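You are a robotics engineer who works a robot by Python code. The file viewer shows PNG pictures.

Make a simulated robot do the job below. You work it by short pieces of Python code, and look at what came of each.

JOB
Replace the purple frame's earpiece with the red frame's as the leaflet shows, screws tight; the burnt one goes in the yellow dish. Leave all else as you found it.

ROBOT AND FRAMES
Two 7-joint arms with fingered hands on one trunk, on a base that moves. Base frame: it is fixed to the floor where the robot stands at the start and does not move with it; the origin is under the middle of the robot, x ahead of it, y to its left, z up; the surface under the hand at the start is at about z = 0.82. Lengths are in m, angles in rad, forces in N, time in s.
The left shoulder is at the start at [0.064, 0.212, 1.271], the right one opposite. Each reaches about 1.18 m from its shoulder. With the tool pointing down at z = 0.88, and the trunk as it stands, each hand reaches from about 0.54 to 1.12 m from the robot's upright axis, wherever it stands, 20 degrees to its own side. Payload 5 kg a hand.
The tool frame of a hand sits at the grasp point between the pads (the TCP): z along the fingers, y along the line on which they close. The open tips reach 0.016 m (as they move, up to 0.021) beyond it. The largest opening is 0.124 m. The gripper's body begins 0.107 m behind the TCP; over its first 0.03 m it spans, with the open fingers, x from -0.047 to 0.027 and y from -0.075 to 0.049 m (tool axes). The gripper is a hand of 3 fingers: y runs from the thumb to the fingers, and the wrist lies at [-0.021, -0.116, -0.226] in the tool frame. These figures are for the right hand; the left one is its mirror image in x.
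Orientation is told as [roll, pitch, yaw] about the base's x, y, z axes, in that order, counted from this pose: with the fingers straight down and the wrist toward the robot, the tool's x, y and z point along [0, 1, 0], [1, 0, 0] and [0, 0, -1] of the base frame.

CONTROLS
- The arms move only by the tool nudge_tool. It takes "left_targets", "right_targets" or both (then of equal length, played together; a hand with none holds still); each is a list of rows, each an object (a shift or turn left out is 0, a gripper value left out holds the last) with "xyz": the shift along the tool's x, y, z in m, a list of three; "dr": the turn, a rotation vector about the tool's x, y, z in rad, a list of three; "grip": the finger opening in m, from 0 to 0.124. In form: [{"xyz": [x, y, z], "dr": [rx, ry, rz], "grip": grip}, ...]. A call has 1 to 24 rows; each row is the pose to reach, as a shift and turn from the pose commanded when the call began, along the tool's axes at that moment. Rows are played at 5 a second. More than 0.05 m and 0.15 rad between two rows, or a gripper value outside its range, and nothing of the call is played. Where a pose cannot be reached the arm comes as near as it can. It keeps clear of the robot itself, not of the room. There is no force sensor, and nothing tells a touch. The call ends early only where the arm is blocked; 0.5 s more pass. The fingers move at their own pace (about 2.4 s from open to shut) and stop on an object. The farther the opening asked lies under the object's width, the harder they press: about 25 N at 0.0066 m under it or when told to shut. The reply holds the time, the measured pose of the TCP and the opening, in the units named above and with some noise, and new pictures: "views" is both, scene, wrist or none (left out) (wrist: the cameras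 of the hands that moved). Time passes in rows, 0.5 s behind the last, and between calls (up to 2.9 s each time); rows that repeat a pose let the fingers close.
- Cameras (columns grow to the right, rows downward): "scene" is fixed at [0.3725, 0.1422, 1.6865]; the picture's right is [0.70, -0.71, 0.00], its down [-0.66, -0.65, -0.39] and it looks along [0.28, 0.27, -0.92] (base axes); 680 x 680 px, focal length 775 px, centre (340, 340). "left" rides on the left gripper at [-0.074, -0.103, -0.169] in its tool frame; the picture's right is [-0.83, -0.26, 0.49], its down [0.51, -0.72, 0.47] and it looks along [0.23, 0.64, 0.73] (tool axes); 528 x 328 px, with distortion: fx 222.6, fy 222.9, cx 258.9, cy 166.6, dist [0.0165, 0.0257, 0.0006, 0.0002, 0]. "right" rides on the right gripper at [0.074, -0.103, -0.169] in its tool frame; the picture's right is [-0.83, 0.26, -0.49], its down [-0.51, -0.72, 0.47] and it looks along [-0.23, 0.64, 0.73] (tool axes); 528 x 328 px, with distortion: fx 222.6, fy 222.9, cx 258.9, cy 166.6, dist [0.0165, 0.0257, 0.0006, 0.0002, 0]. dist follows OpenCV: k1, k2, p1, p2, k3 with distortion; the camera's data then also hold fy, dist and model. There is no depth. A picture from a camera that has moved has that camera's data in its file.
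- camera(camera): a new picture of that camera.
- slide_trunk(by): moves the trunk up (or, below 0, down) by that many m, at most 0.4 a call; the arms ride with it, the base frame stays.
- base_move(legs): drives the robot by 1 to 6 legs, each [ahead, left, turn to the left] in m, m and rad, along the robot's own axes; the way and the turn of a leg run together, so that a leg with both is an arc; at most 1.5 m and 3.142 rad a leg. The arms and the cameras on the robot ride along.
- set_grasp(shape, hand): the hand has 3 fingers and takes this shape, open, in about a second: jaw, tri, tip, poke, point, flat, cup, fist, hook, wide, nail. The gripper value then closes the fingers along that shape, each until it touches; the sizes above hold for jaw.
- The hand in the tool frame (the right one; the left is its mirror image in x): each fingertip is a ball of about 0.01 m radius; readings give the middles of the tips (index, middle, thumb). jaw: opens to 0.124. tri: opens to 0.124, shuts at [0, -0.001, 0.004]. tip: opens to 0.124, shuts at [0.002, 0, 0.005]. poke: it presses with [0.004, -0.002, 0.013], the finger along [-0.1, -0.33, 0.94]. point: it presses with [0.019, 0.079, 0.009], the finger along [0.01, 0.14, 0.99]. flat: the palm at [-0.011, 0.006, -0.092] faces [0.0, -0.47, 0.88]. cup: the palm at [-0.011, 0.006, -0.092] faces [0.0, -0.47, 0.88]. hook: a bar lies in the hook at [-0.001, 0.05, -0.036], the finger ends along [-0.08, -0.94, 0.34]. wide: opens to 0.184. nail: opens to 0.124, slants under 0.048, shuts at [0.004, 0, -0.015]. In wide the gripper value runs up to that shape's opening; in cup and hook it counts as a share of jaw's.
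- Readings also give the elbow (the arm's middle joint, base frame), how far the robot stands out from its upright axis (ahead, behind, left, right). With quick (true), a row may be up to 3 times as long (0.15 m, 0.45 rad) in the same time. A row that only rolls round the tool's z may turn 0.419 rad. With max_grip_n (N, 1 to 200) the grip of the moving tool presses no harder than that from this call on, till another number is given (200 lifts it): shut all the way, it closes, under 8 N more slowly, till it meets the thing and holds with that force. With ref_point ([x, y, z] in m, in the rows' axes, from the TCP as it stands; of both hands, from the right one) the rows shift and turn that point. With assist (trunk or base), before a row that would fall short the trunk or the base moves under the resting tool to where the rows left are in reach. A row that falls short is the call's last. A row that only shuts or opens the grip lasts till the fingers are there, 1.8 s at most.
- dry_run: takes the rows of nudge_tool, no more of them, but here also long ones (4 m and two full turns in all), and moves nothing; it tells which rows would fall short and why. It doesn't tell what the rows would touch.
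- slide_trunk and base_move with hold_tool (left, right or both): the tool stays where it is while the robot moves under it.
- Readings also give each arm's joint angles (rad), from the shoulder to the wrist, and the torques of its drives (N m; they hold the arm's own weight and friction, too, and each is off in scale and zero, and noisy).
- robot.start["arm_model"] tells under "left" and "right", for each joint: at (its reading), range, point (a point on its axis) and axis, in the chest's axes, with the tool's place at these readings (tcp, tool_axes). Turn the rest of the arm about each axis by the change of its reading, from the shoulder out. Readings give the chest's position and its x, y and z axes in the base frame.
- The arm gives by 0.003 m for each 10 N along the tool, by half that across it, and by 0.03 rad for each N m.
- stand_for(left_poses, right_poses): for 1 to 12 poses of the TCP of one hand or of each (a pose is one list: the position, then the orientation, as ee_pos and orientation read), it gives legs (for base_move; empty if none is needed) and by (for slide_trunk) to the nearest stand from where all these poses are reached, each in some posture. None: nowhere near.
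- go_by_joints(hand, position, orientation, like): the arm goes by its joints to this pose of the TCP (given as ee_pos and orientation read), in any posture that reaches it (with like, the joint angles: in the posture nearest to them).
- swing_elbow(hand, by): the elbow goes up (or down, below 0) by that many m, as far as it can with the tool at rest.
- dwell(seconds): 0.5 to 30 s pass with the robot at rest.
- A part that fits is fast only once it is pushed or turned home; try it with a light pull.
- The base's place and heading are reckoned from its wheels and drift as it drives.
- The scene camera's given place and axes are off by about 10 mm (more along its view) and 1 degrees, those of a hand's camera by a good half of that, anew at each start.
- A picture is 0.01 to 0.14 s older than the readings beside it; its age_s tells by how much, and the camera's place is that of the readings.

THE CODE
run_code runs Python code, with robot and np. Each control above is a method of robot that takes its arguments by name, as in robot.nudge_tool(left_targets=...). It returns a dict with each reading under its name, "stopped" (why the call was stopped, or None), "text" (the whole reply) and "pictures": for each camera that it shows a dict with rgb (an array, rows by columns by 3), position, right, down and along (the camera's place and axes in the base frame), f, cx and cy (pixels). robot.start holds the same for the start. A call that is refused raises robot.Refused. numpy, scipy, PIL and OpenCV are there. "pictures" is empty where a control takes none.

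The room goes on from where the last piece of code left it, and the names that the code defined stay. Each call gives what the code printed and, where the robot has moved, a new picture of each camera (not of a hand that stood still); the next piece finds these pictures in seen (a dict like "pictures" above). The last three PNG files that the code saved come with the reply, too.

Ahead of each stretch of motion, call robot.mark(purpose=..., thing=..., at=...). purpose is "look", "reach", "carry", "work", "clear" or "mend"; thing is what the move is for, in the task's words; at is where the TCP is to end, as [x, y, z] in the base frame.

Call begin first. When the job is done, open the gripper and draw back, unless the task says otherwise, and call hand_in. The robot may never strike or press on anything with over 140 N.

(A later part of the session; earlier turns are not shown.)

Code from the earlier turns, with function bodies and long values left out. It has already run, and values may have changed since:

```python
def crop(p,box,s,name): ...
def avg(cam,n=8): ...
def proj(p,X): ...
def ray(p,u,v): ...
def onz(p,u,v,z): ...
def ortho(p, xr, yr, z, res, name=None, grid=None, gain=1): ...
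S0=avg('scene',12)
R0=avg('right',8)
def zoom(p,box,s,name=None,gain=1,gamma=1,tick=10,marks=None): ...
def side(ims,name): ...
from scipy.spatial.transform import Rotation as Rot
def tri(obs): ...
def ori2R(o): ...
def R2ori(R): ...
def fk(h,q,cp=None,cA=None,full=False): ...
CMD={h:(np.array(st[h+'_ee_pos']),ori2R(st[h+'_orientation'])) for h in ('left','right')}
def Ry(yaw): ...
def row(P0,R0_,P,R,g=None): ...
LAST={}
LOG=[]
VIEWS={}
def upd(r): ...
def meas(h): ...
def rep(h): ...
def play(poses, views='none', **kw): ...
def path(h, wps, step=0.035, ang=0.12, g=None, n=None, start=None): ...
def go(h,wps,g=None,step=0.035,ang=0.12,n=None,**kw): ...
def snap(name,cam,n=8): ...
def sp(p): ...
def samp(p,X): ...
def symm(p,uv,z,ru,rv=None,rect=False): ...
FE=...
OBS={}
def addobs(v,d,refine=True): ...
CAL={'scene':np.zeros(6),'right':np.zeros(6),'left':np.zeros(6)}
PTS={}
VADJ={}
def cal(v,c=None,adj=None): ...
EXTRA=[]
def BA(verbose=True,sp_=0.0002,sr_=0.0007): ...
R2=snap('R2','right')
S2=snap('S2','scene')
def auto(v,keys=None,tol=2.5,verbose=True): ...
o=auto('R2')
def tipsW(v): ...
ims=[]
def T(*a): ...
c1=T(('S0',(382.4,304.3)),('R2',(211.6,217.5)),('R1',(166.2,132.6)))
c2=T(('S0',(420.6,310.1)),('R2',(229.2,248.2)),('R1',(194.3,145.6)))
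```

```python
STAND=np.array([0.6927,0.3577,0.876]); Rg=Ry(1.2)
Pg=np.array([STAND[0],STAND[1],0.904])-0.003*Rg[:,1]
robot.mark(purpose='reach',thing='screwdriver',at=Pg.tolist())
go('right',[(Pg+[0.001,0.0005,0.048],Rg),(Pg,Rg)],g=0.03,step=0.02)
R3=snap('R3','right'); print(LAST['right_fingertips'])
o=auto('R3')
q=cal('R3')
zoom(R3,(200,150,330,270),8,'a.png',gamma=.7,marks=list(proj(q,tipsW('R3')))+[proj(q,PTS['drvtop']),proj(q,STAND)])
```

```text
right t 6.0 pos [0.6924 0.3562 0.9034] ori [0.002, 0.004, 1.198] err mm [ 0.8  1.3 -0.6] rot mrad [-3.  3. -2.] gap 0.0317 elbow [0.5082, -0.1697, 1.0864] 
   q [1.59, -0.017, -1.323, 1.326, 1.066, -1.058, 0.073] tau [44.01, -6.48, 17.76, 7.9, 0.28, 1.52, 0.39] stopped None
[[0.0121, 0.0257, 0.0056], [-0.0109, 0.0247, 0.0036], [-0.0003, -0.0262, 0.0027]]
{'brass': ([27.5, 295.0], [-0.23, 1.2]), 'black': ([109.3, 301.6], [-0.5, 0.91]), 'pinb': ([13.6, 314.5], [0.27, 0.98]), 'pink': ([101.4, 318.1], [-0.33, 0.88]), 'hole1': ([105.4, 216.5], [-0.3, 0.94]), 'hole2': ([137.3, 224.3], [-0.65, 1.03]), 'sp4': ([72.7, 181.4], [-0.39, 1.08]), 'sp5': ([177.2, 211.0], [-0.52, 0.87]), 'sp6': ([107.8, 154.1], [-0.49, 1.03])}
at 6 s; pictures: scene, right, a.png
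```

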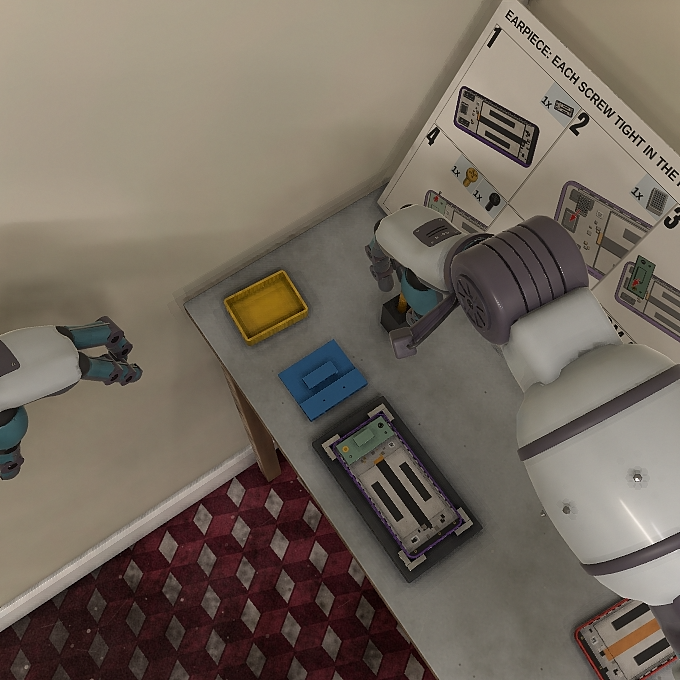

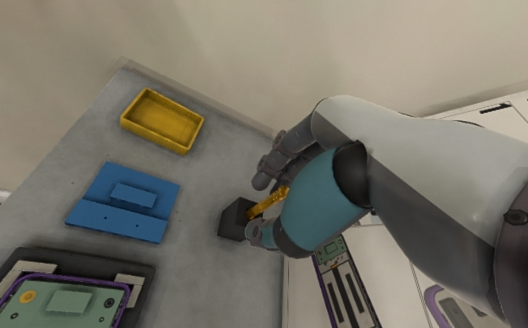

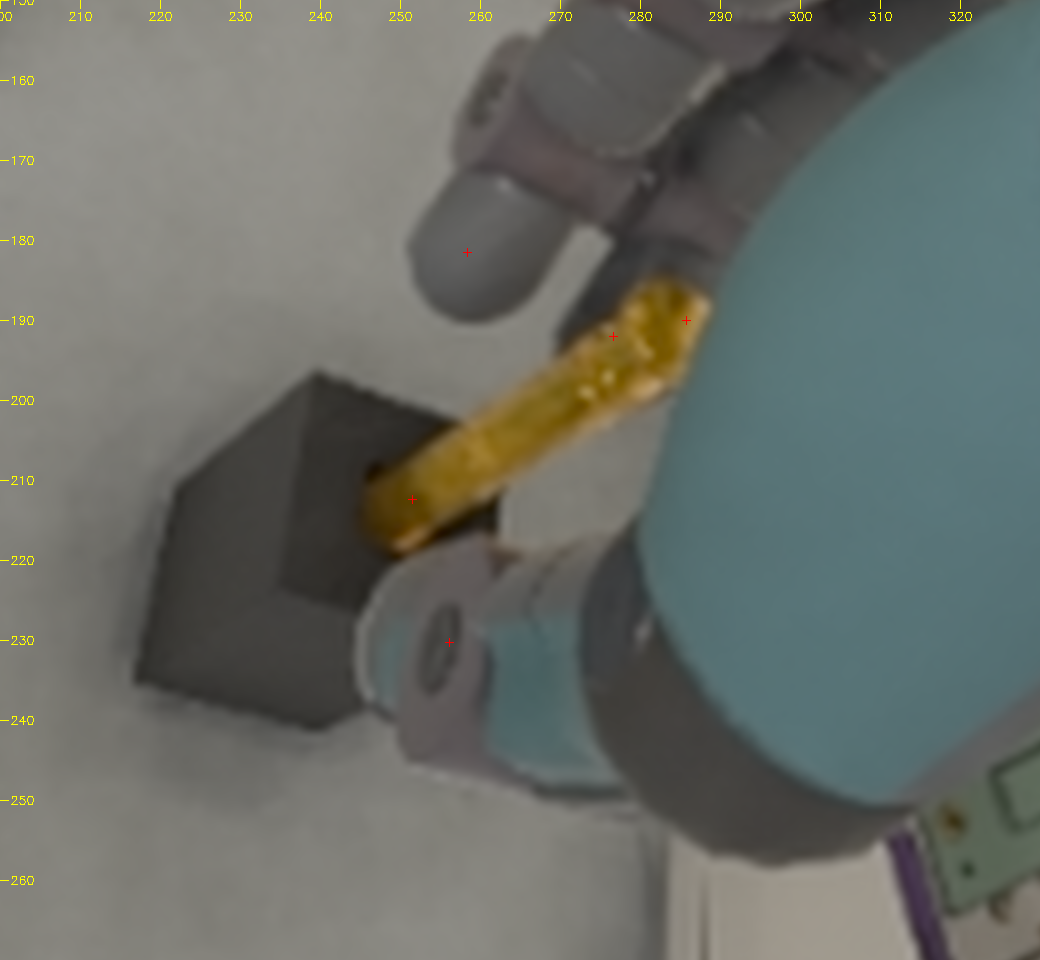

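```python
def take(v,o,skip=(),tol=2.0):
    for k,(a,b) in o.items():
        if k not in skip and np.linalg.norm(a-b)<tol: OBS[(v,k)]=b
take('R3',o)
BA()
STAND=T(('S0',(401.3,308)),('R2',(220.6,232.7)),('R1',(181,138.5)),('R3',(250.5,213.3)))
MOUNT={}
for h,v in (('right','R0'),('left','L0')):
    p=VIEWS[v]; P,R=p['tcp']; MOUNT[h]=(R.T@(p['position']-P),R.T@np.array([p['right'],p['down'],p['along']]).T); print(MOUNT[h])
def tcp_of(v):
    p=VIEWS[v]; m,A=MOUNT[p['cam']]; R=Rot.from_matrix(np.array([p['right'],p['down'],p['along']]).T@A.T).as_matrix(); return p['position']-R@m,R
for v in ('R1','R2','R3'):
    P,R=tcp_of(v); print(v,P,R2ori(R),VIEWS[v]['tcp'][0])
P,R=tcp_of('R3'); print(R.T@(STAND-P),R.T@(PTS['drvtop']-P))
```

```text
scene [ 1.1  2.7  6.1 -3.3 -0.4 -3.9] +- [3.2 3.5 4.1 3.9 3.6 3.3]
right [ -1.2   1.4  -9.7 -10.6   5.   -7. ] +- [2.  2.  2.9 3.2 3.  2.9]
left [-1.4 -3.1  7.6  2.  -1.3 -6.5] +- [2.4 2.4 3.  4.8 5.  3.9]
brass [0.5354 0.2929 0.8409] +- [0.5 0.4 3.9] 5
black [0.5828 0.2841 0.8409] +- [0.7 0.6 3.9] 5
pinb [0.5336 0.2829 0.8408] +- [0.5 0.4 3.9] 4
pink [0.5808 0.2742 0.8407] +- [0.7 0.6 3.9] 4
hole1 [0.5619 0.3535 0.8272] +- [0.6 0.6 4. ] 5
hole2 [0.5895 0.3483 0.8272] +- [0.7 0.7 4. ] 5
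sp1 [0.6203 0.2569 0.8195] +- [0.7 0.7 3.9] 3
sp2 [0.7037 0.2281 0.8195] +- [1.  1.  3.9] 3
sp3 [0.6378 0.2025 0.8195] +- [0.8 0.8 3.9] 3
sp4 [0.5274 0.3873 0.8194] +- [0.6 0.6 3.9] 5
sp5 [0.6267 0.3688 0.8195] +- [0.8 0.8 3.9] 4
sp6 [0.5463 0.4245 0.8194] +- [0.7 0.8 3.9] 4
strB [0.5639 0.2141 0.8394] +- [0.8 0.6 4.4] 2
drvtop [0.6946 0.3582 0.9368] +- [1.1 1.  4. ] 4
S0 14 rms 0.07 [] 
R1 14 rms 0.11 [] [-0.3  0.2 -0.2 -0.1  0.3  0.1]
L0 8 rms 0.09 [] [ 0.   0.   0.  -0.  -0.   0.1]
R0 3 rms 0.08 [] [ 0.1 -0.2 -0.  -0.4 -0.2 -0.2]
R2 8 rms 0.07 [] [ 0.  -0.2 -0.  -0.1  0.   0.4]
R3 9 rms 0.08 [] [ 0.1  0.2  0.3  0.2  0.2 -0.3]
[0.6916 0.3562 0.878 ] [[0.3, -0.5], [-0.5, 0.2], [-0.2, 0.1], [0.2, -0.0]]
(array([ 0.0744, -0.1037, -0.1698]), array([[-0.8309, -0.507 , -0.2293],
       [ 0.2632, -0.7213,  0.6407],
       [-0.4902,  0.4721,  0.7327]]))
(array([-0.0741, -0.1045, -0.169 ]), array([[-0.8315,  0.505 ,  0.2314],
       [-0.2605, -0.7226,  0.6404],
       [ 0.4906,  0.4722,  0.7323]]))
R1 [0.6503 0.209  0.9884] [-0.0047 -0.0001  0.4454] [0.65   0.21   0.9905]
R2 [0.7014 0.3603 0.9707] [-0.0018  0.0048  1.1964] [0.7021 0.3611 0.9725]
R3 [0.693  0.3543 0.9039] [-0.0009  0.0025  1.1966] [0.6924 0.3562 0.9034]
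[0.0021 0.0012 0.0259] [-0.0001  0.0041 -0.0329]
at 6 s; pictures: none, as the robot has not moved
```

```python
for i in range(6):
    r=robot.camera(camera='right'); p=r['pictures']['right']; p['cam']='right'; VIEWS['tmp']=p; P,R=tcp_of('tmp'); print(P,R2ori(R),p['age_s'],r['text'])
p=seen['right'];p['cam']='right'; VIEWS['tmp']=p; print('seen',tcp_of('tmp')[0])
print(fk('right',LAST['right_joint angles'],LAST['chest position'],LAST['chest axes'])[0],LAST['chest position'],LAST['chest axes'],LAST['robot x, y, heading'])
for l in LOG: print(l['t'],l['right_ee_pos'],l['left_ee_pos'],l['chest position'],l['robot x, y, heading'],fk('right',l['right_joint angles'],l['chest position'],l['chest axes'])[0])
```

```text
[0.693  0.3543 0.9039] [-0.0009  0.0025  1.1966] 0.101 taken
[0.693  0.3543 0.9039] [-0.0009  0.0025  1.1966] 0.101 taken
[0.693  0.3543 0.9039] [-0.0009  0.0025  1.1966] 0.101 taken
[0.693  0.3543 0.9039] [-0.0009  0.0025  1.1966] 0.101 taken
[0.693  0.3543 0.9039] [-0.0009  0.0025  1.1966] 0.101 taken
[0.693  0.3543 0.9039] [-0.0009  0.0025  1.1966] 0.101 taken
seen [0.693  0.3543 0.9039]
[0.6933 0.3547 0.9057] [0.0458, -0.0009, 1.2796] [[0.9105, 0.0, -0.4134], [0.0, 1.0, 0.0], [0.4134, 0.0, 0.9105]] [0.0013, 0.0012, 0.0]
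0.0 [0.6511, 0.0466, 1.0115] [0.3473, 0.4912, 0.9509] [0.0456, -0.0009, 1.2799] [0.0013, 0.0012, 0.0] [0.6505 0.0469 1.0123]
0.9 [0.6511, 0.0467, 1.0115] [0.3473, 0.4912, 0.9509] [0.0456, -0.0009, 1.2799] [0.0013, 0.0012, 0.0] [0.6505 0.0469 1.0123]
2.6 [0.65, 0.21, 0.9905] [0.3474, 0.4914, 0.9507] [0.0456, -0.0005, 1.2801] [0.0013, 0.0012, 0.0] [0.6501 0.2095 0.9908]
4.7 [0.7021, 0.3611, 0.9725] [0.3474, 0.4913, 0.9507] [0.0456, -0.0007, 1.28] [0.0013, 0.0012, 0.0] [0.7013 0.36   0.9727]
6.0 [0.6924, 0.3562, 0.9034] [0.3474, 0.4912, 0.9509] [0.0458, -0.0009, 1.2796] [0.0013, 0.0012, 0.0] [0.6933 0.3547 0.9057]
at 6 s; pictures: none, as the robot has not moved
```

```python
P,R=CMD['right']
r=play({'right':[(P,R,0.0),(P,R,0.0)]},views='wrist',max_grip_n=15); rep('right'); print(LAST['right_fingertips'])
p=r['pictures']['right'];p['cam']='right'; VIEWS['tmp']=p; print('with reply',tcp_of('tmp')[0],R2ori(tcp_of('tmp')[1]))
R4=snap('R4','right'); print('later',tcp_of('R4')[0],R2ori(tcp_of('R4')[1]))
o=auto('R4'); q=cal('R4')
zoom(R4,(200,150,330,270),8,'a.png',gamma=.7,marks=list(proj(q,tipsW('R4')))+[proj(q,PTS['drvtop']),proj(q,STAND)])
```

```text
right t 8.1 pos [0.6925 0.3552 0.9037] ori [0.0, 0.004, 1.198] err mm [ 0.9  0.3 -0.3] rot mrad [-4.  1. -2.] gap 0.0 elbow [0.5082, -0.1697, 1.0864] 
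   q [1.588, -0.016, -1.323, 1.328, 1.066, -1.059, 0.075] tau [45.2, -8.86, 18.34, 5.78, 0.1, 2.54, 0.57] stopped None
[[0.0106, 0.0015, 0.0029], [-0.0132, 0.0034, 0.0034], [0.0012, -0.0082, 0.0022]]
with reply [0.6944 0.3552 0.9044] [-0.0023  0.0017  1.1969]
later [0.6944 0.3552 0.9044] [-0.0023  0.0017  1.1969]
{'brass': ([23.5, 297.7], [4.28, -2.02]), 'black': ([106.3, 303.8], [3.01, -1.66]), 'pinb': ([9.7, 317.2], [-9.55, 4.66]), 'pink': ([98.4, 320.5], [-6.21, 2.19]), 'hole1': ([103.0, 218.0], [-3.48, 3.56]), 'hole2': ([135.1, 225.7], [-3.58, 1.57]), 'sp4': ([70.2, 182.7], [-6.33, 0.01]), 'sp5': ([175.4, 212.3], [-0.09, -1.76]), 'sp6': ([105.7, 155.2], [0.42, 1.22])}
at 8 s; pictures: scene, right, a.png
```

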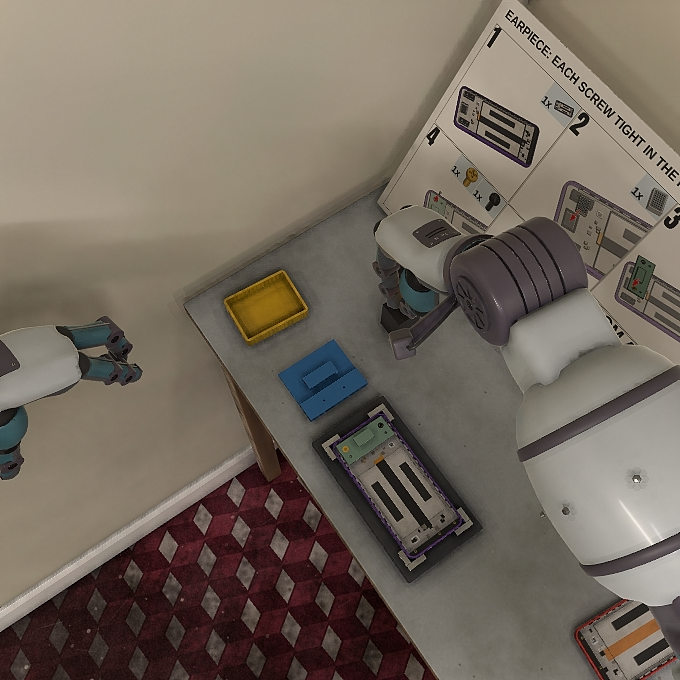

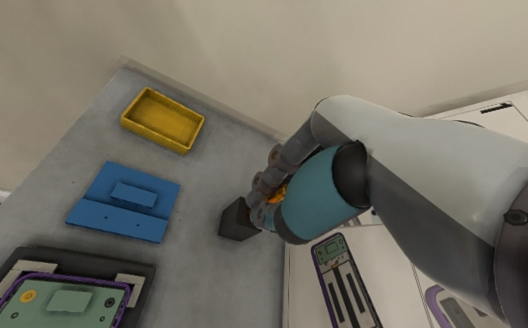

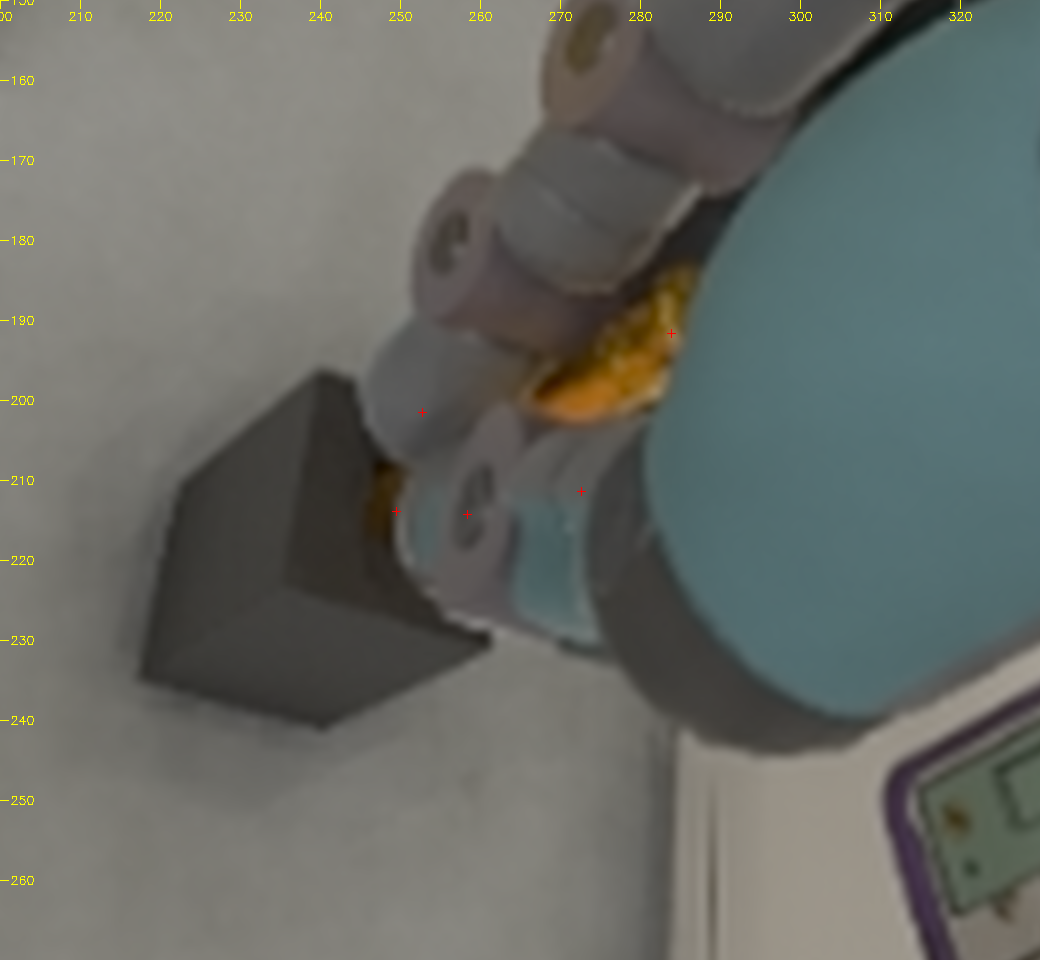

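```python
robot.mark(purpose='mend',thing='screwdriver',at=CMD['right'][0].tolist())
P,R=CMD['right']
r=play({'right':[(P,R,0.06)]}); rep('right'); print(LAST['right_fingertips'])
R5=snap('R5','right')
robot.mark(purpose='reach',thing='green cover',at=CMD['left'][0].tolist())
r=upd(robot.set_grasp(shape='nail',hand='left')); print(LAST['left_fingertips'],LAST['left_finger_gap']); rep('right')
L1=snap('L1','left'); S3=snap('S3','scene')
side([zoom(R3,(200,150,330,270),5,gamma=.7),zoom(R5,(200,150,330,270),5,gamma=.7)],'a.png')
side([zoom(S0,(0,290,170,490),4,gamma=.7),zoom(S3,(0,290,170,490),4,gamma=.7)],'b.png')
zoom(L1,(100,60,380,328),3.5,'c.png',gamma=.7)
```

```text
right t 9.2 pos [0.6928 0.3556 0.9047] ori [0.0, 0.002, 1.198] err mm [1.2 0.7 0.7] rot mrad [-2.  1. -2.] gap 0.0568 elbow [0.5082, -0.1697, 1.0864] 
   q [1.59, -0.017, -1.323, 1.326, 1.066, -1.058, 0.075] tau [43.89, -6.31, 18.2, 6.42, 0.22, 1.54, 0.16] stopped None
[[0.0116, 0.0392, 0.0048], [-0.0125, 0.0396, 0.0047], [-0.0004, -0.0414, 0.0044]]
[[-0.0004, 0.0703, 0.0033], [0.0127, -0.0045, -0.0555], [0.0, -0.0711, 0.0014]] 0.1159
right t 10.1 pos [0.6928 0.3556 0.9046] ori [0.002, 0.002, 1.198] err mm [1.2 0.7 0.6] rot mrad [-1.  3. -2.] gap 0.0569 elbow [0.5082, -0.1697, 1.0864] 
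   q [1.59, -0.017, -1.323, 1.326, 1.066, -1.058, 0.075] tau [43.49, -6.18, 16.78, 6.95, 0.44, 1.49, 0.17] stopped None
at 13 s; pictures: scene, right, left, a.png, b.png, c.png
```

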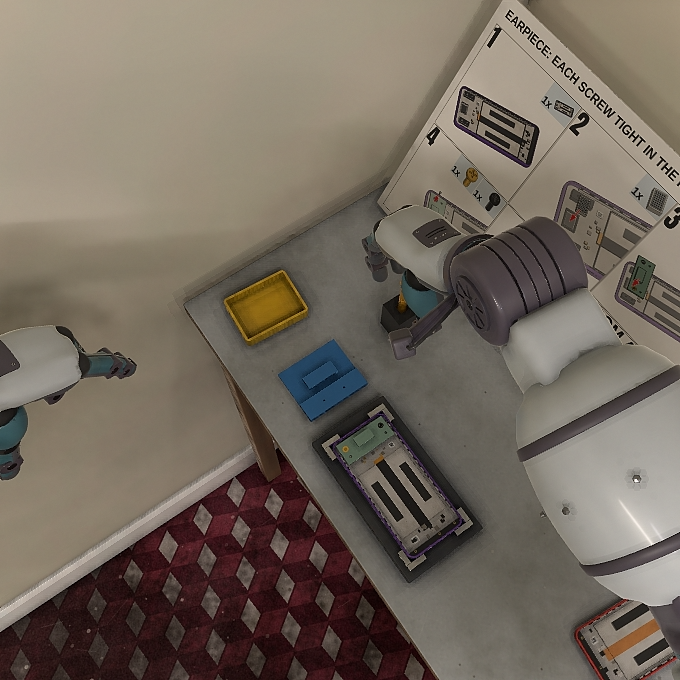

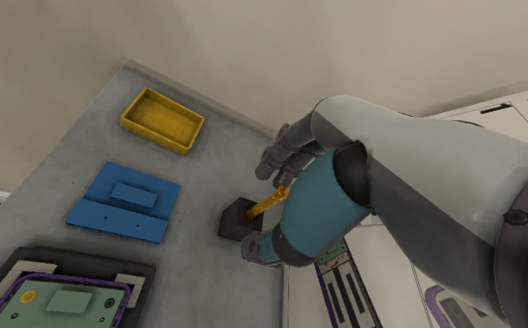

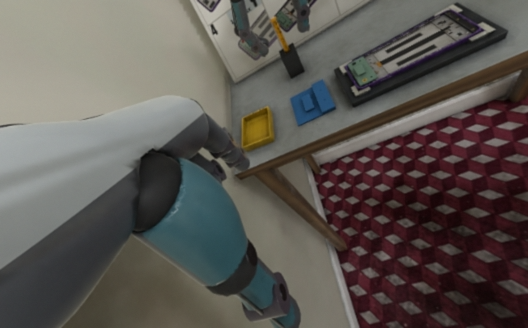

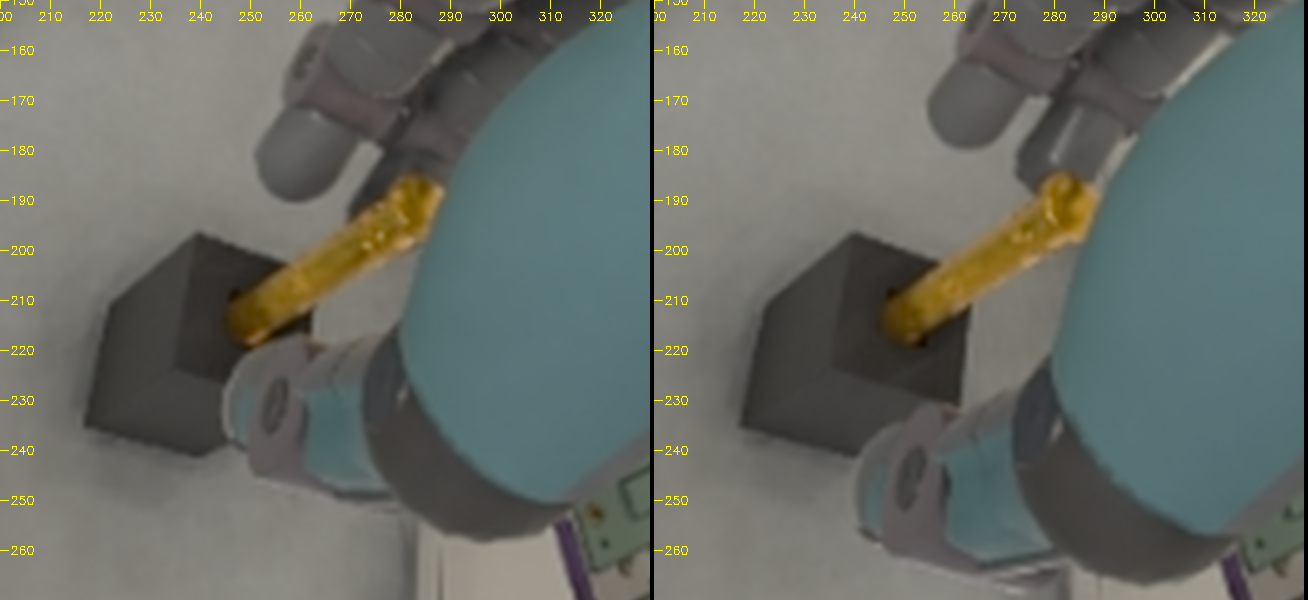

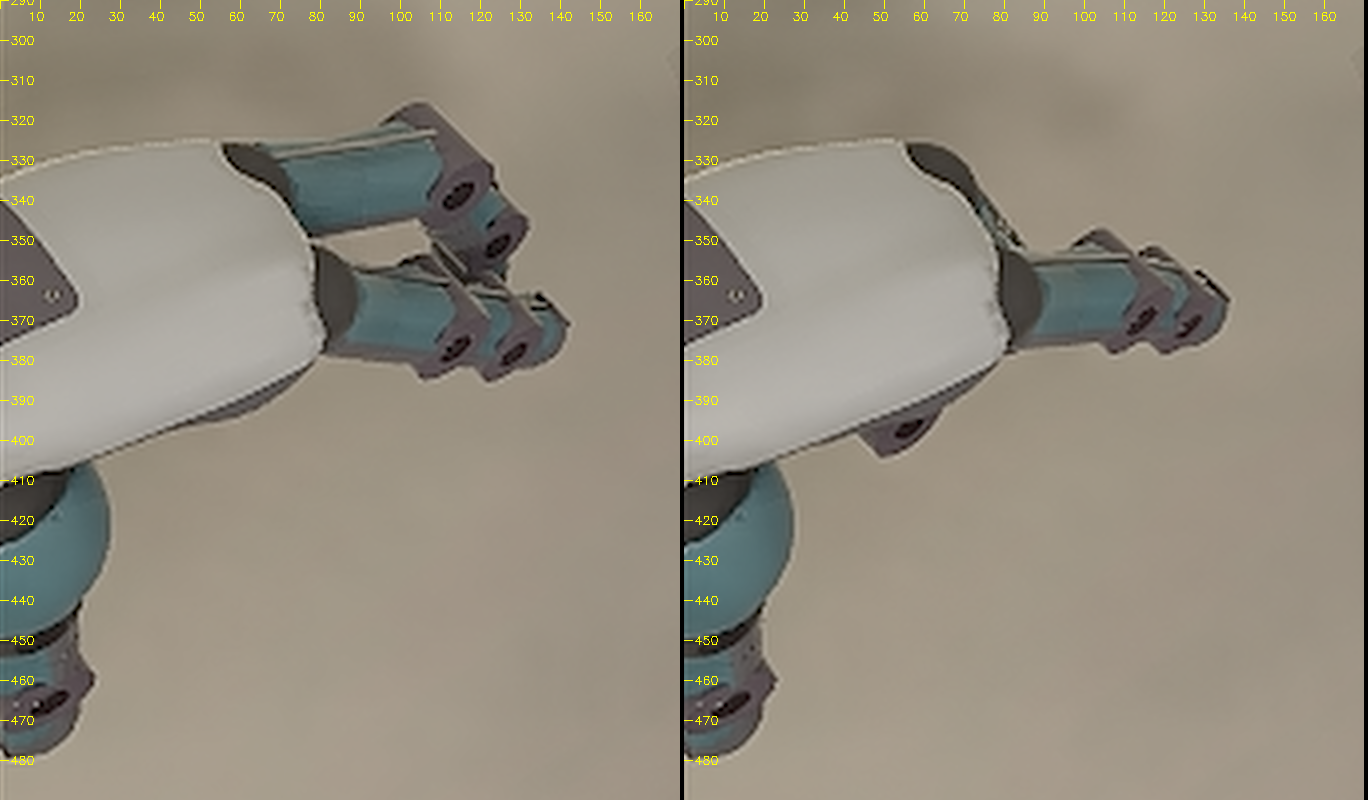

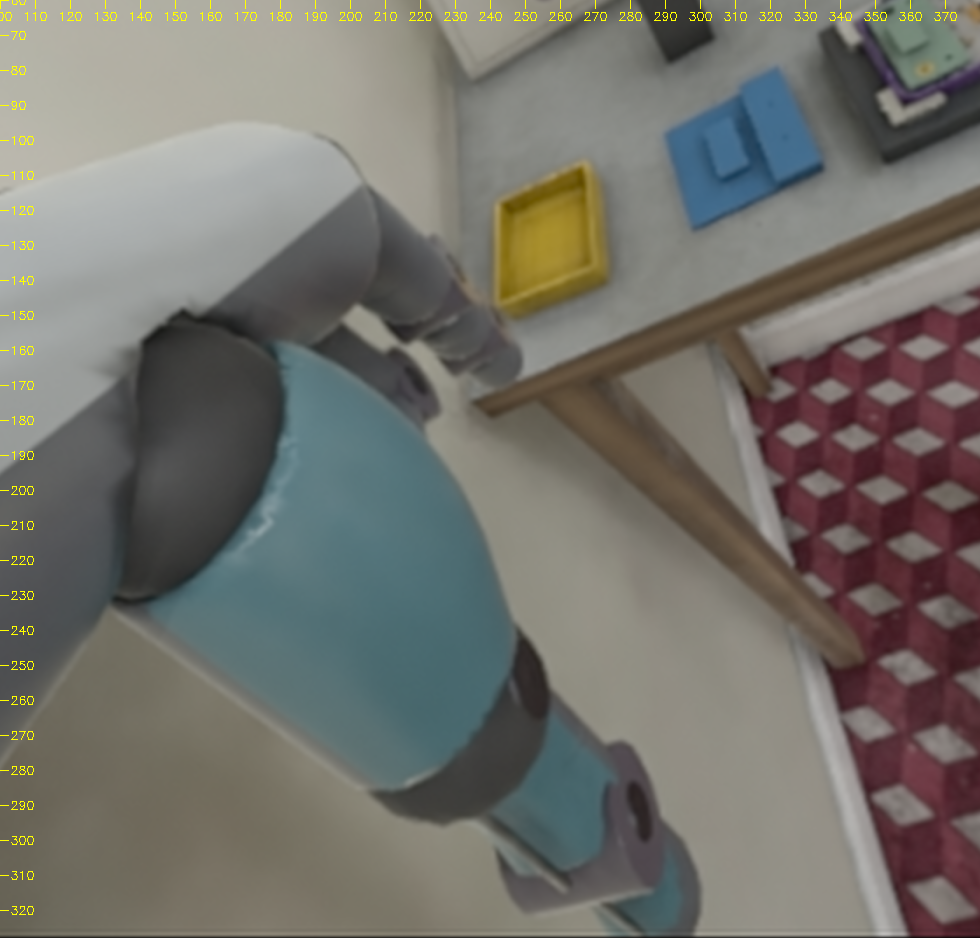

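```python
robot.mark(purpose='mend',thing='screwdriver',at=[0.693,0.357,0.917])
P,R=CMD['right']
go('right',[(P-0.012*R[:,0]+[0,0,0.014],R)],step=0.01)
r=upd(robot.set_grasp(shape='tip',hand='right')); print(LAST['right_fingertips'],LAST['right_finger_gap'])
R6=snap('R6','right')
# use the arm readings (less noisy) with a fixed mount for the hand cameras
def nominal(h):
    s=1 if h=='right' else -1
    A=np.array([[-0.831,0.262*s,-0.490*s],[-0.506*s,-0.722,0.472],[-0.230*s,0.6405,0.7326]]).T
    u_,_,vt=np.linalg.svd(A); return np.array([0.074*s,-0.103,-0.169]),u_@vt
def setpose(p):
    if 'raw' not in p: p['raw']={k:p[k].copy() for k in('position','right','down','along')}
    m,A=nominal(p['cam']); P,R=p['tcp']; p['position']=P+R@m; p['right'],p['down'],p['along']=(R@A).T
for v,p in VIEWS.items():
    if v!='tmp' and p['cam']!='scene':
        setpose(p); print(v,np.round((p['position']-p['raw']['position'])*1000,1),np.round((p['along']-p['raw']['along'])*1000,1))
_snap=snap
def snap(name,cam,n=8):
    p=_snap(name,cam,n)
    if cam!='scene': setpose(p)
    return p
VADJ.clear(); BA(False)
for v in ('R4','R5','R6'): take(v,auto(v),tol=2.2)
BA(sp_=0.0004,sr_=0.001)
```

```text
right t 13.8 pos [0.7035 0.3528 0.9192] ori [0.0, 0.002, 1.198] err mm [0.7 2.2 1.2] rot mrad [-2.  1. -2.] gap 0.0569 elbow [0.5101, -0.1669, 1.098] 
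   q [1.606, -0.017, -1.306, 1.311, 1.089, -1.07, 0.051] tau [43.63, -5.89, 18.1, 5.03, 0.32, 1.46, 0.21] stopped None
[[0.0008, 0.0671, 0.0038], [-0.013, -0.0037, -0.0552], [0.0004, -0.0714, 0.0031]] 0.1135
R0 [ 0.7 -0.4 -0.8] [-0.3 -0.8 -0. ]
L0 [1.5 0.1 0. ] [ 0.1 -1.3 -0.4]
R1 [0.7 0.6 1.6] [-0.8  0.7 -0.7]
R2 [1.7 0.8 1. ] [-1.6  1.6  0. ]
R3 [ 0.6  2.2 -0.9] [-2.5 -0.1 -1.6]
R4 [-0.7  0.6 -1.1] [-2.  -1.  -2.1]
R5 [ 1.  -1.  -1.1] [-1.5  0.5 -0.5]
L1 [1.5 0.1 0.1] [-0.  -1.4 -0.4]
R6 [1.1 1.7 0. ] [-1.9  1.3 -0.2]
{'brass': ([28.6, 294.4], [-0.84, 1.23]), 'black': ([109.8, 301.0], [-0.5, 1.09]), 'pinb': ([15.4, 313.4], [-1.15, 1.58]), 'pink': ([102.2, 317.3], [-0.34, 1.11]), 'hole1': ([105.8, 216.3], [-0.36, 0.87]), 'hole2': ([137.6, 224.0], [-0.21, 0.64]), 'sp4': ([73.2, 181.2], [-0.43, 0.74]), 'sp5': ([177.4, 210.8], [-0.26, 0.64]), 'sp6': ([108.1, 153.9], [-0.34, 0.73])}
{'brass': ([27.7, 295.5], [-0.01, 0.56]), 'black': ([109.1, 301.9], [0.19, 0.51]), 'pinb': ([14.4, 314.5], [-0.18, 0.74]), 'pink': ([101.4, 318.3], [0.2, 0.74]), 'hole1': ([105.2, 217.1], [0.16, 0.35]), 'hole2': ([137.0, 224.8], [0.3, 0.33]), 'sp4': ([72.6, 182.0], [0.13, 0.26]), 'sp5': ([176.8, 211.5], [0.21, 0.26]), 'sp6': ([107.6, 154.7], [0.09, 0.2])}
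{'brass': ([12.9, 294.3], [-0.71, -1.37]), 'black': ([94.3, 300.2], [-0.36, -1.16]), 'pink': ([86.2, 316.0], [-0.38, -1.07]), 'hole1': ([93.2, 217.9], [-0.42, -1.06]), 'hole2': ([124.8, 225.3], [-0.2, -0.93]), 'sp4': ([61.5, 183.8], [-0.37, -1.11]), 'sp5': ([165.3, 212.3], [-0.08, -0.87]), 'sp6': ([97.2, 156.9], [-5.81, -0.16])}
scene [ 3.5  2.6 -4.9 -1.9 -2.9  0.5] +- [3.4 3.6 4.5 3.9 3.8 3.9]
right [ -0.1   3.6 -10.1  -9.1   6.   -3.2] +- [2.  2.  3.  3.4 3.3 3.4]
left [-2.5  1.3  3.9  0.4 -4.1 -2.7] +- [2.5 2.4 3.  4.8 5.2 4.1]
brass [0.5359 0.2937 0.8362] +- [0.7 0.6 4.1] 8
black [0.5842 0.2846 0.8362] +- [0.9 0.7 4.1] 8
pinb [0.534  0.2836 0.8361] +- [0.7 0.6 4.1] 6
pink [0.5822 0.2745 0.836 ] +- [0.9 0.7 4.1] 7
hole1 [0.563  0.3553 0.8226] +- [0.8 0.8 4.2] 8
hole2 [0.5912 0.35   0.8225] +- [0.9 0.9 4.2] 8
sp1 [0.622  0.2567 0.815 ] +- [0.9 0.9 4.1] 3
sp2 [0.7065 0.2273 0.815 ] +- [1.3 1.2 4.1] 3
sp3 [0.6396 0.2015 0.815 ] +- [1.  1.  4.1] 3
sp4 [0.528 0.39  0.815] +- [0.8 0.9 4.1] 8
sp5 [0.629  0.3707 0.815 ] +- [1.1 1.  4.1] 7
sp6 [0.5474 0.4277 0.815 ] +- [0.9 1.1 4.1] 6
strB [0.5646 0.2135 0.8349] +- [0.9 0.7 4.7] 2
drvtop [0.6984 0.3594 0.9339] +- [1.4 1.2 4.1] 4
S0 14 rms 0.07 [] 
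R1 14 rms 0.12 [] [-0.6  0.2 -0.6 -0.7  0.4  0.9]
L0 8 rms 0.10 [] [ 0.   0.  -0.  -0.  -0.1  0.1]
R0 3 rms 0.06 [] [ 0.3 -0.2  0.1 -0.1 -0.3 -0.2]
R2 8 rms 0.05 [] [-0.5  0.1 -0.1  0.3  0.4 -0.3]
R3 9 rms 0.08 [] [ 0.6 -0.2  1.2 -0.   0.1 -0.3]
R4 9 rms 0.06 [] [ 0.1  0.5  0.3  0.4  0.2 -0.4]
R5 9 rms 0.04 [] [-0.3  0.3 -0.1  0.1  0.  -0.1]
R6 7 rms 0.05 [] [ 0.3 -0.8 -0.4 -0.3 -0.5  0.4]
at 16 s; pictures: scene, right
```

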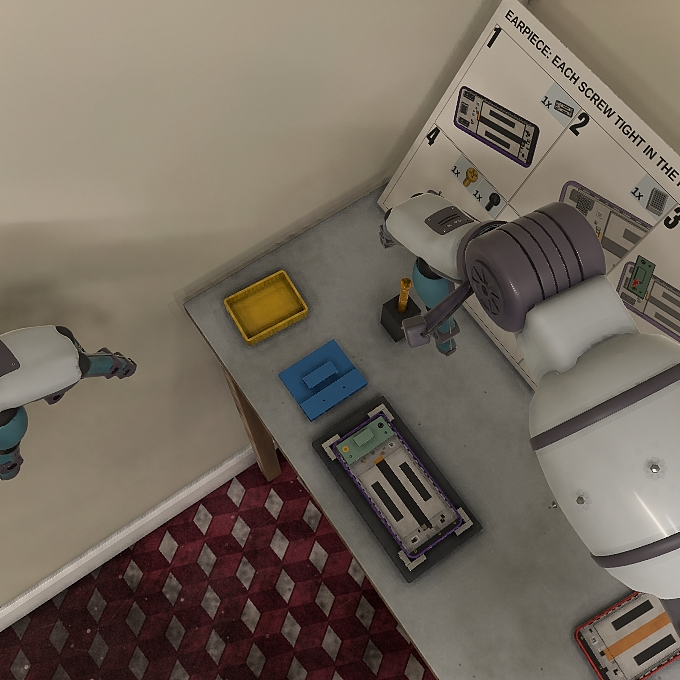

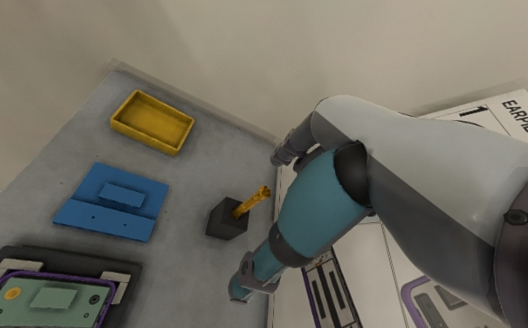

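```python
tl={0.0:['R0','L0'],2.6:['R1'],4.7:['R2'],6.0:['R3'],8.1:['R4'],9.2:['R5'],10.1:['L1']}
for l in LOG:
    for v in tl.get(l['t'],[]): VIEWS[v]['log']=l
VIEWS['R6']['log']=LOG[-1]
def sources(p):
    h=p['cam']; l=p['log']; m,A=nominal(h); rw=p['raw']
    R=Rot.from_matrix(np.array([rw['right'],rw['down'],rw['along']]).T@A.T).as_matrix()
    F=fk(h,l[h+'_joint angles'],l['chest position'],l['chest axes'])
    return {'ee':(np.array(l[h+'_ee_pos']),ori2R(l[h+'_orientation'])),'cam':(rw['position']-R@m,R),'fk':(F[0],Rot.from_matrix(F[1]).as_matrix()),'cmd':p['cmd']}
for v in ('R0','R1','R2','R3','R4','R5','R6'):
    s=sources(VIEWS[v]); P,R=s['fk']
    print(v,'  '.join(k+str(np.round(np.r_[(s[k][0]-P),Rot.from_matrix(s[k][1]@R.T).as_rotvec()]*1000,1)) for k in('ee','cam','cmd')))
def setpose(p):
    if 'raw' not in p: p['raw']={k:p[k].copy() for k in('position','right','down','along')}
    s=sources(p); ks=('ee','cam','fk'); P=np.mean([s[k][0] for k in ks],0); R=Rot.from_matrix([s[k][1] for k in ks]).mean().as_matrix()
    m,A=nominal(p['cam']); p['tcp']=(P,R); p['position']=P+R@m; p['right'],p['down'],p['along']=(R@A).T
def snap(name,cam,n=8):
    p=_snap(name,cam,n)
    if cam!='scene': p['log']=LOG[-1]; setpose(p)
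    VADJ.pop(name,None)
    return p
for v,p in VIEWS.items():
    if v!='tmp' and p['cam']!='scene': setpose(p)
VADJ.clear(); BA(sp_=0.0004,sr_=0.001)
side([zoom(VIEWS[v],(240,150,290,205),6,gamma=.7,marks=proj(cal(v),tipsW(v))) for v in('R1','R2','R3','R5')],'a.png')
zoom(R0,(0,0,300,328),3.6,'b.png',gamma=.8,marks=[proj(cal('R0'),X) for X in PTS.values()])
```

```text
R0 ee[ 0.6 -0.3 -0.8  0.6 -0.8 -0.9]  cam[-0.   0.3  0.   0.6 -0.8  0.4]  cmd[ 0.6 -0.3 -0.8  0.6 -0.8 -0.9]
R1 ee[-0.1  0.5 -0.3 -0.4  0.9 -0.8]  cam[-0.6 -0.3 -1.6 -2.9 -0.4  0.9]  cmd[-0.1  0.5 -0.8  1.4  1.8  4.2]
R2 ee[ 0.8  1.1 -0.2  2.3 -0.5 -0.3]  cam[-0.5 -0.1 -1.2  0.9 -1.9 -1.6]  cmd[ 0.7  1.  -0.7  6.  -2.   0.7]
R3 ee[-0.9  1.5 -2.3 -0.7  3.3  1. ]  cam[-1.  -0.7 -0.9 -0.4 -0.   0.9]  cmd[-1.7  0.2 -1.7  2.3 -0.1  3. ]
R4 ee[ 0.5  1.3 -1.1 -1.5 -1.3  2. ]  cam[ 1.7  1.   0.4 -0.2 -4.3  2.2]  cmd[-0.4  1.  -0.8  2.2 -2.8  4. ]
R5 ee[-0.3  1.  -1.1  0.  -0.2  2.6]  cam[-1.   1.8  0.1 -0.2 -1.6  1.8]  cmd[-1.5  0.3 -1.8  1.9 -1.   4.6]
R6 ee[-0.   2.1 -0.2  0.2 -0.9  1.1]  cam[-0.7  0.1 -0.1 -1.2 -3.1  0.6]  cmd[-0.5 -0.3 -1.1  2.1 -1.6  3.1]
scene [ 2.1  3.7  0.4 -1.2 -1.3 -0.5] +- [3.3 3.6 4.5 3.9 3.8 3.9]
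right [ -0.9   2.8 -10.4  -8.9   6.8  -3.9] +- [2.  2.  2.9 3.4 3.2 3.4]
left [-2.4 -1.   5.8  1.9 -3.  -3.4] +- [2.5 2.4 3.  4.8 5.2 4.1]
brass [0.5356 0.2933 0.8395] +- [0.7 0.6 4.1] 8
black [0.5834 0.2843 0.8395] +- [0.8 0.7 4.1] 8
pinb [0.5337 0.2833 0.8394] +- [0.7 0.6 4.1] 6
pink [0.5814 0.2743 0.8393] +- [0.8 0.7 4.1] 7
hole1 [0.5625 0.3543 0.8258] +- [0.8 0.8 4.1] 8
hole2 [0.5903 0.3491 0.8258] +- [0.9 0.8 4.1] 8
sp1 [0.6209 0.2567 0.8182] +- [0.9 0.8 4.1] 3
sp2 [0.7048 0.2276 0.8182] +- [1.2 1.2 4.1] 3
sp3 [0.6384 0.202  0.8183] +- [1.  0.9 4.1] 3
sp4 [0.5278 0.3886 0.8182] +- [0.8 0.8 4.1] 8
sp5 [0.6278 0.3696 0.8183] +- [1.  1.  4.1] 7
sp6 [0.547  0.4261 0.8183] +- [0.9 1.  4.1] 6
strB [0.5641 0.2139 0.8379] +- [0.9 0.7 4.6] 2
drvtop [0.6963 0.3585 0.9363] +- [1.4 1.2 4.1] 4
S0 14 rms 0.07 [] 
R1 14 rms 0.11 [] [-0.5  0.1 -0.5 -0.5  0.4  0.4]
L0 8 rms 0.09 [] [ 0.   0.   0.  -0.  -0.1  0.1]
R0 3 rms 0.05 [] [ 0.2 -0.1  0.  -0.2 -0.2 -0.2]
R2 8 rms 0.05 [] [-0.   0.2  0.1  0.4  0.1 -0.3]
R3 9 rms 0.07 [] [ 0.2  0.2  0.9  0.1  0.3 -0.4]
R4 9 rms 0.05 [] [-0.2  0.2  0.1  0.2  0.1 -0.3]
R5 9 rms 0.04 [] [-0.2 -0.5 -0.2 -0.2 -0.1  0.6]
R6 7 rms 0.04 [] [ 0.4 -0.1 -0.1 -0.1 -0.3  0.2]
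at 16 s; pictures: a.png, b.png
```

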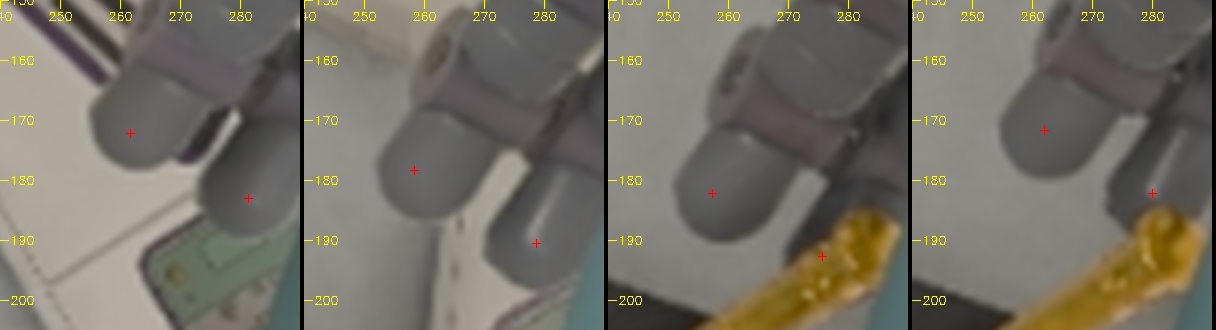

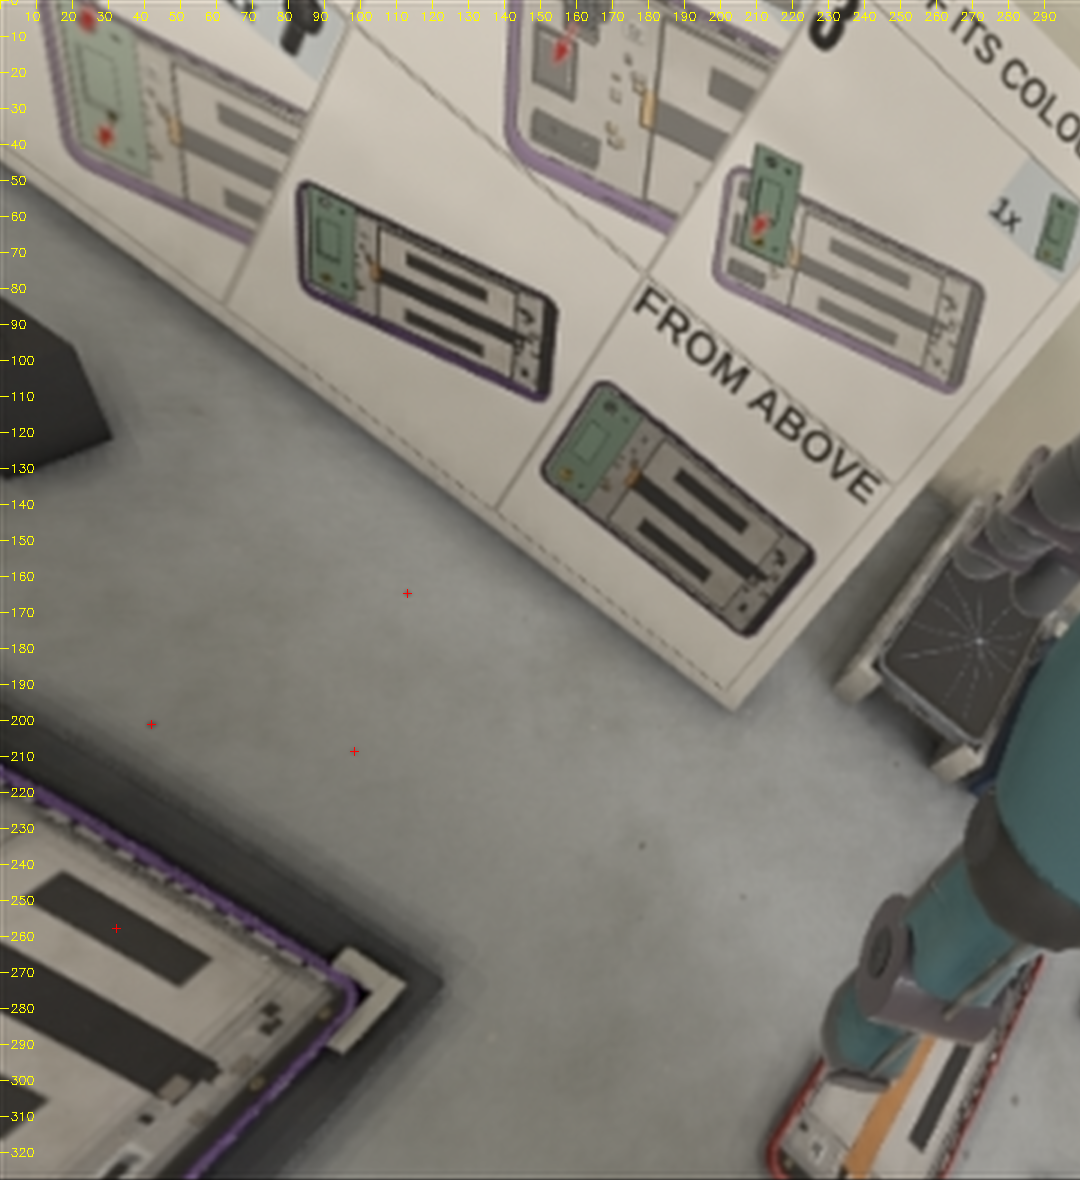

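```python
TIPOBS={'R1':(263.2,170.0),'R2':(260.4,178.4),'R3':(259,182),'R5':(262.8,171.4)}
def tipres(C,X):
    return [(proj(cal(VIEWS[v],C[VIEWS[v]['cam']]),tipsW(v)[0])-np.array(uv))/1.0 for v,uv in TIPOBS.items()]
EXTRA[:]=[tipres]
take('R0',auto('R0',['strB'])); take('L0',auto('L0',['strB']))
addobs('L0',{'strA':tuple(proj(cal('L0'),onz(cal('S0'),*OBS[('S0','strA')],PTS['strB'][2])))})
BA(sp_=0.0004,sr_=0.001)
S4=snap('S4','scene'); L2=snap('L2','left')
side([zoom(R6,(225,175,285,230),9,gamma=.7,marks=proj(cal('R6'),PTS['drvtop'])),zoom(S4,(385,268,425,323),9,gamma=.7,marks=proj(cal('S4'),PTS['drvtop'])),zoom(L2,(260,5,300,60),9,gamma=.7,marks=proj(cal('L0'),PTS['drvtop']))],'a.png')
```

```text
{'strB': ([32.3, 257.7], [1.49, 0.26])}
{'strB': ([403.1, 40.7], [-1.34, -0.86])}
drift L0 strA (np.float64(416.1462944027981), np.float64(52.65669778749208)) [415.2783  55.1677]
scene [ 4.8  7.6  1.8  2.  -4.9 -3.4] +- [3.1 3.5 2.5 3.9 3.6 2.6]
right [-2.   4.2 -8.5 -6.6  5.  -5.1] +- [0.8 0.9 1.3 3.2 2.8 2.1]
left [-1.7  0.1  5.5 -0.4 -4.4  0.7] +- [2.1 2.1 1.8 4.5 5.  3.4]
brass [0.5355 0.2934 0.8361] +- [0.6 0.5 2.1] 8
black [0.5834 0.2845 0.8361] +- [0.7 0.5 2.1] 8
pinb [0.5336 0.2834 0.836 ] +- [0.6 0.5 2.1] 6
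pink [0.5815 0.2745 0.8359] +- [0.7 0.5 2.1] 7
hole1 [0.5622 0.3547 0.8226] +- [0.6 0.7 2.2] 8
hole2 [0.5902 0.3495 0.8226] +- [0.7 0.7 2.2] 8
sp1 [0.621  0.2572 0.8154] +- [0.8 0.6 2.2] 3
sp2 [0.705  0.2283 0.8154] +- [1.2 0.7 2.2] 3
sp3 [0.6386 0.2025 0.8154] +- [1.  0.6 2.2] 3
sp4 [0.5274 0.3889 0.8152] +- [0.5 0.8 2.1] 8
sp5 [0.6277 0.3701 0.8154] +- [0.8 0.9 2.2] 7
sp6 [0.5465 0.4264 0.8154] +- [0.5 1.  2.2] 6
strB [0.5645 0.2137 0.8349] +- [0.7 0.5 2.2] 4
drvtop [0.6959 0.3587 0.9341] +- [1.2 0.9 1.9] 4
S0 14 rms 0.10 [] 
R1 14 rms 0.11 [] [-0.5 -0.1 -0.5 -0.6  0.5  0.8]
L0 9 rms 0.27 [('strB', [0.9, 0.3])] [ 0.   0.  -0.   0.1 -0.   0. ]
R0 4 rms 0.21 [] [ 0.2 -0.   0.  -0.2 -0.  -1.1]
R2 8 rms 0.06 [] [-0.   0.2  0.   0.5  0.  -0.3]
R3 9 rms 0.07 [] [ 0.2  0.2  0.9  0.1  0.3 -0.3]
R4 9 rms 0.06 [] [-0.2  0.2  0.1  0.3  0.2 -0.2]
R5 9 rms 0.04 [] [-0.2 -0.4 -0.2 -0.2 -0.1  0.7]
R6 7 rms 0.04 [] [ 0.4 -0.1 -0.1 -0.  -0.3  0.3]
at 21 s; pictures: a.png
```

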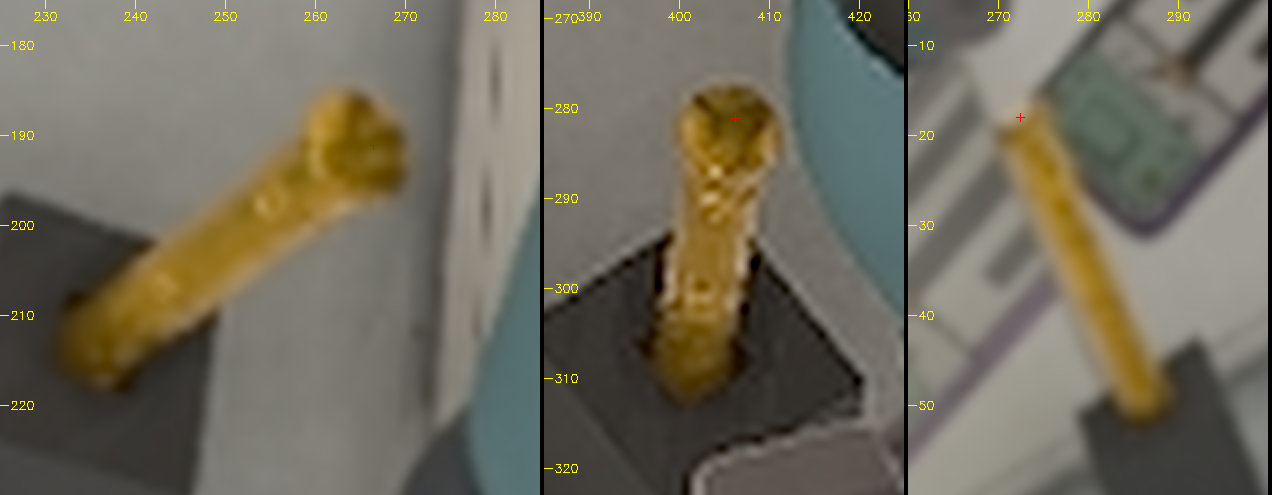

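```python
for k in [('L0','strB'),('R0','strB')]: OBS.pop(k,None)
BA(False,sp_=0.0004,sr_=0.001); print(CAL,PTS['brass'])
top=T(('S4',(405.4,282.4)),('R6',(264.5,190.8)),('L0',(272.8,18.5)))
base=T(('S4',(401.2,308)),('R6',(236.5,212.7)),('L0',(286,49)))
STAND=T(('S0',(401.3,308)),('R2',(220.6,232.7)),('R1',(181,138.5)),('R3',(250.5,213.3)))
def true(v):
    P,R=VIEWS[v]['tcp']; a=VADJ.get(v,np.zeros(6)); return P+a[:3],Rot.from_rotvec(a[3:]).as_matrix()@R
for v in ('R2','R3','R4','R5','R6'):
    P,R=true(v); Pc,Rc=VIEWS[v]['cmd']; print(v,np.round((P-Pc)*1000,1),np.round(Rot.from_matrix(R@Rc.T).as_rotvec()*1000,1))
```

```text
{'scene': array([ 0.0019,  0.004 ,  0.0032, -0.002 , -0.0015, -0.0017]), 'right': array([-0.0023,  0.0035, -0.0086, -0.009 ,  0.0061, -0.0051]), 'left': array([-0.0015, -0.0002,  0.0074,  0.0007, -0.0022, -0.0043])} [0.5354 0.2935 0.8374]
[0.6941 0.3588 0.9337] [[-0.3, -0.1], [0.2, 0.2], [0.1, -0.0]]
[0.6945 0.3588 0.871 ] [[-0.0, -1.1], [-0.3, -0.3], [0.7, -0.1]]
[0.6927 0.3568 0.875 ] [[0.3, -0.5], [-0.5, 0.2], [-0.1, 0.0], [0.1, -0.0]]
R2 [-0.7 -0.4  0.3] [-4.5  1.3 -1.6]
R3 [1.3 0.2 1.5] [-2.6  1.4 -2.8]
R4 [ 1.  -0.   0.7] [-2.6  1.  -2.9]
R5 [0.9 0.2 1.3] [-2.2  0.3 -2.6]
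R6 [0.7 0.9 0.9] [-2.5 -0.  -2.3]
at 21 s; pictures: none, as the robot has not moved
```

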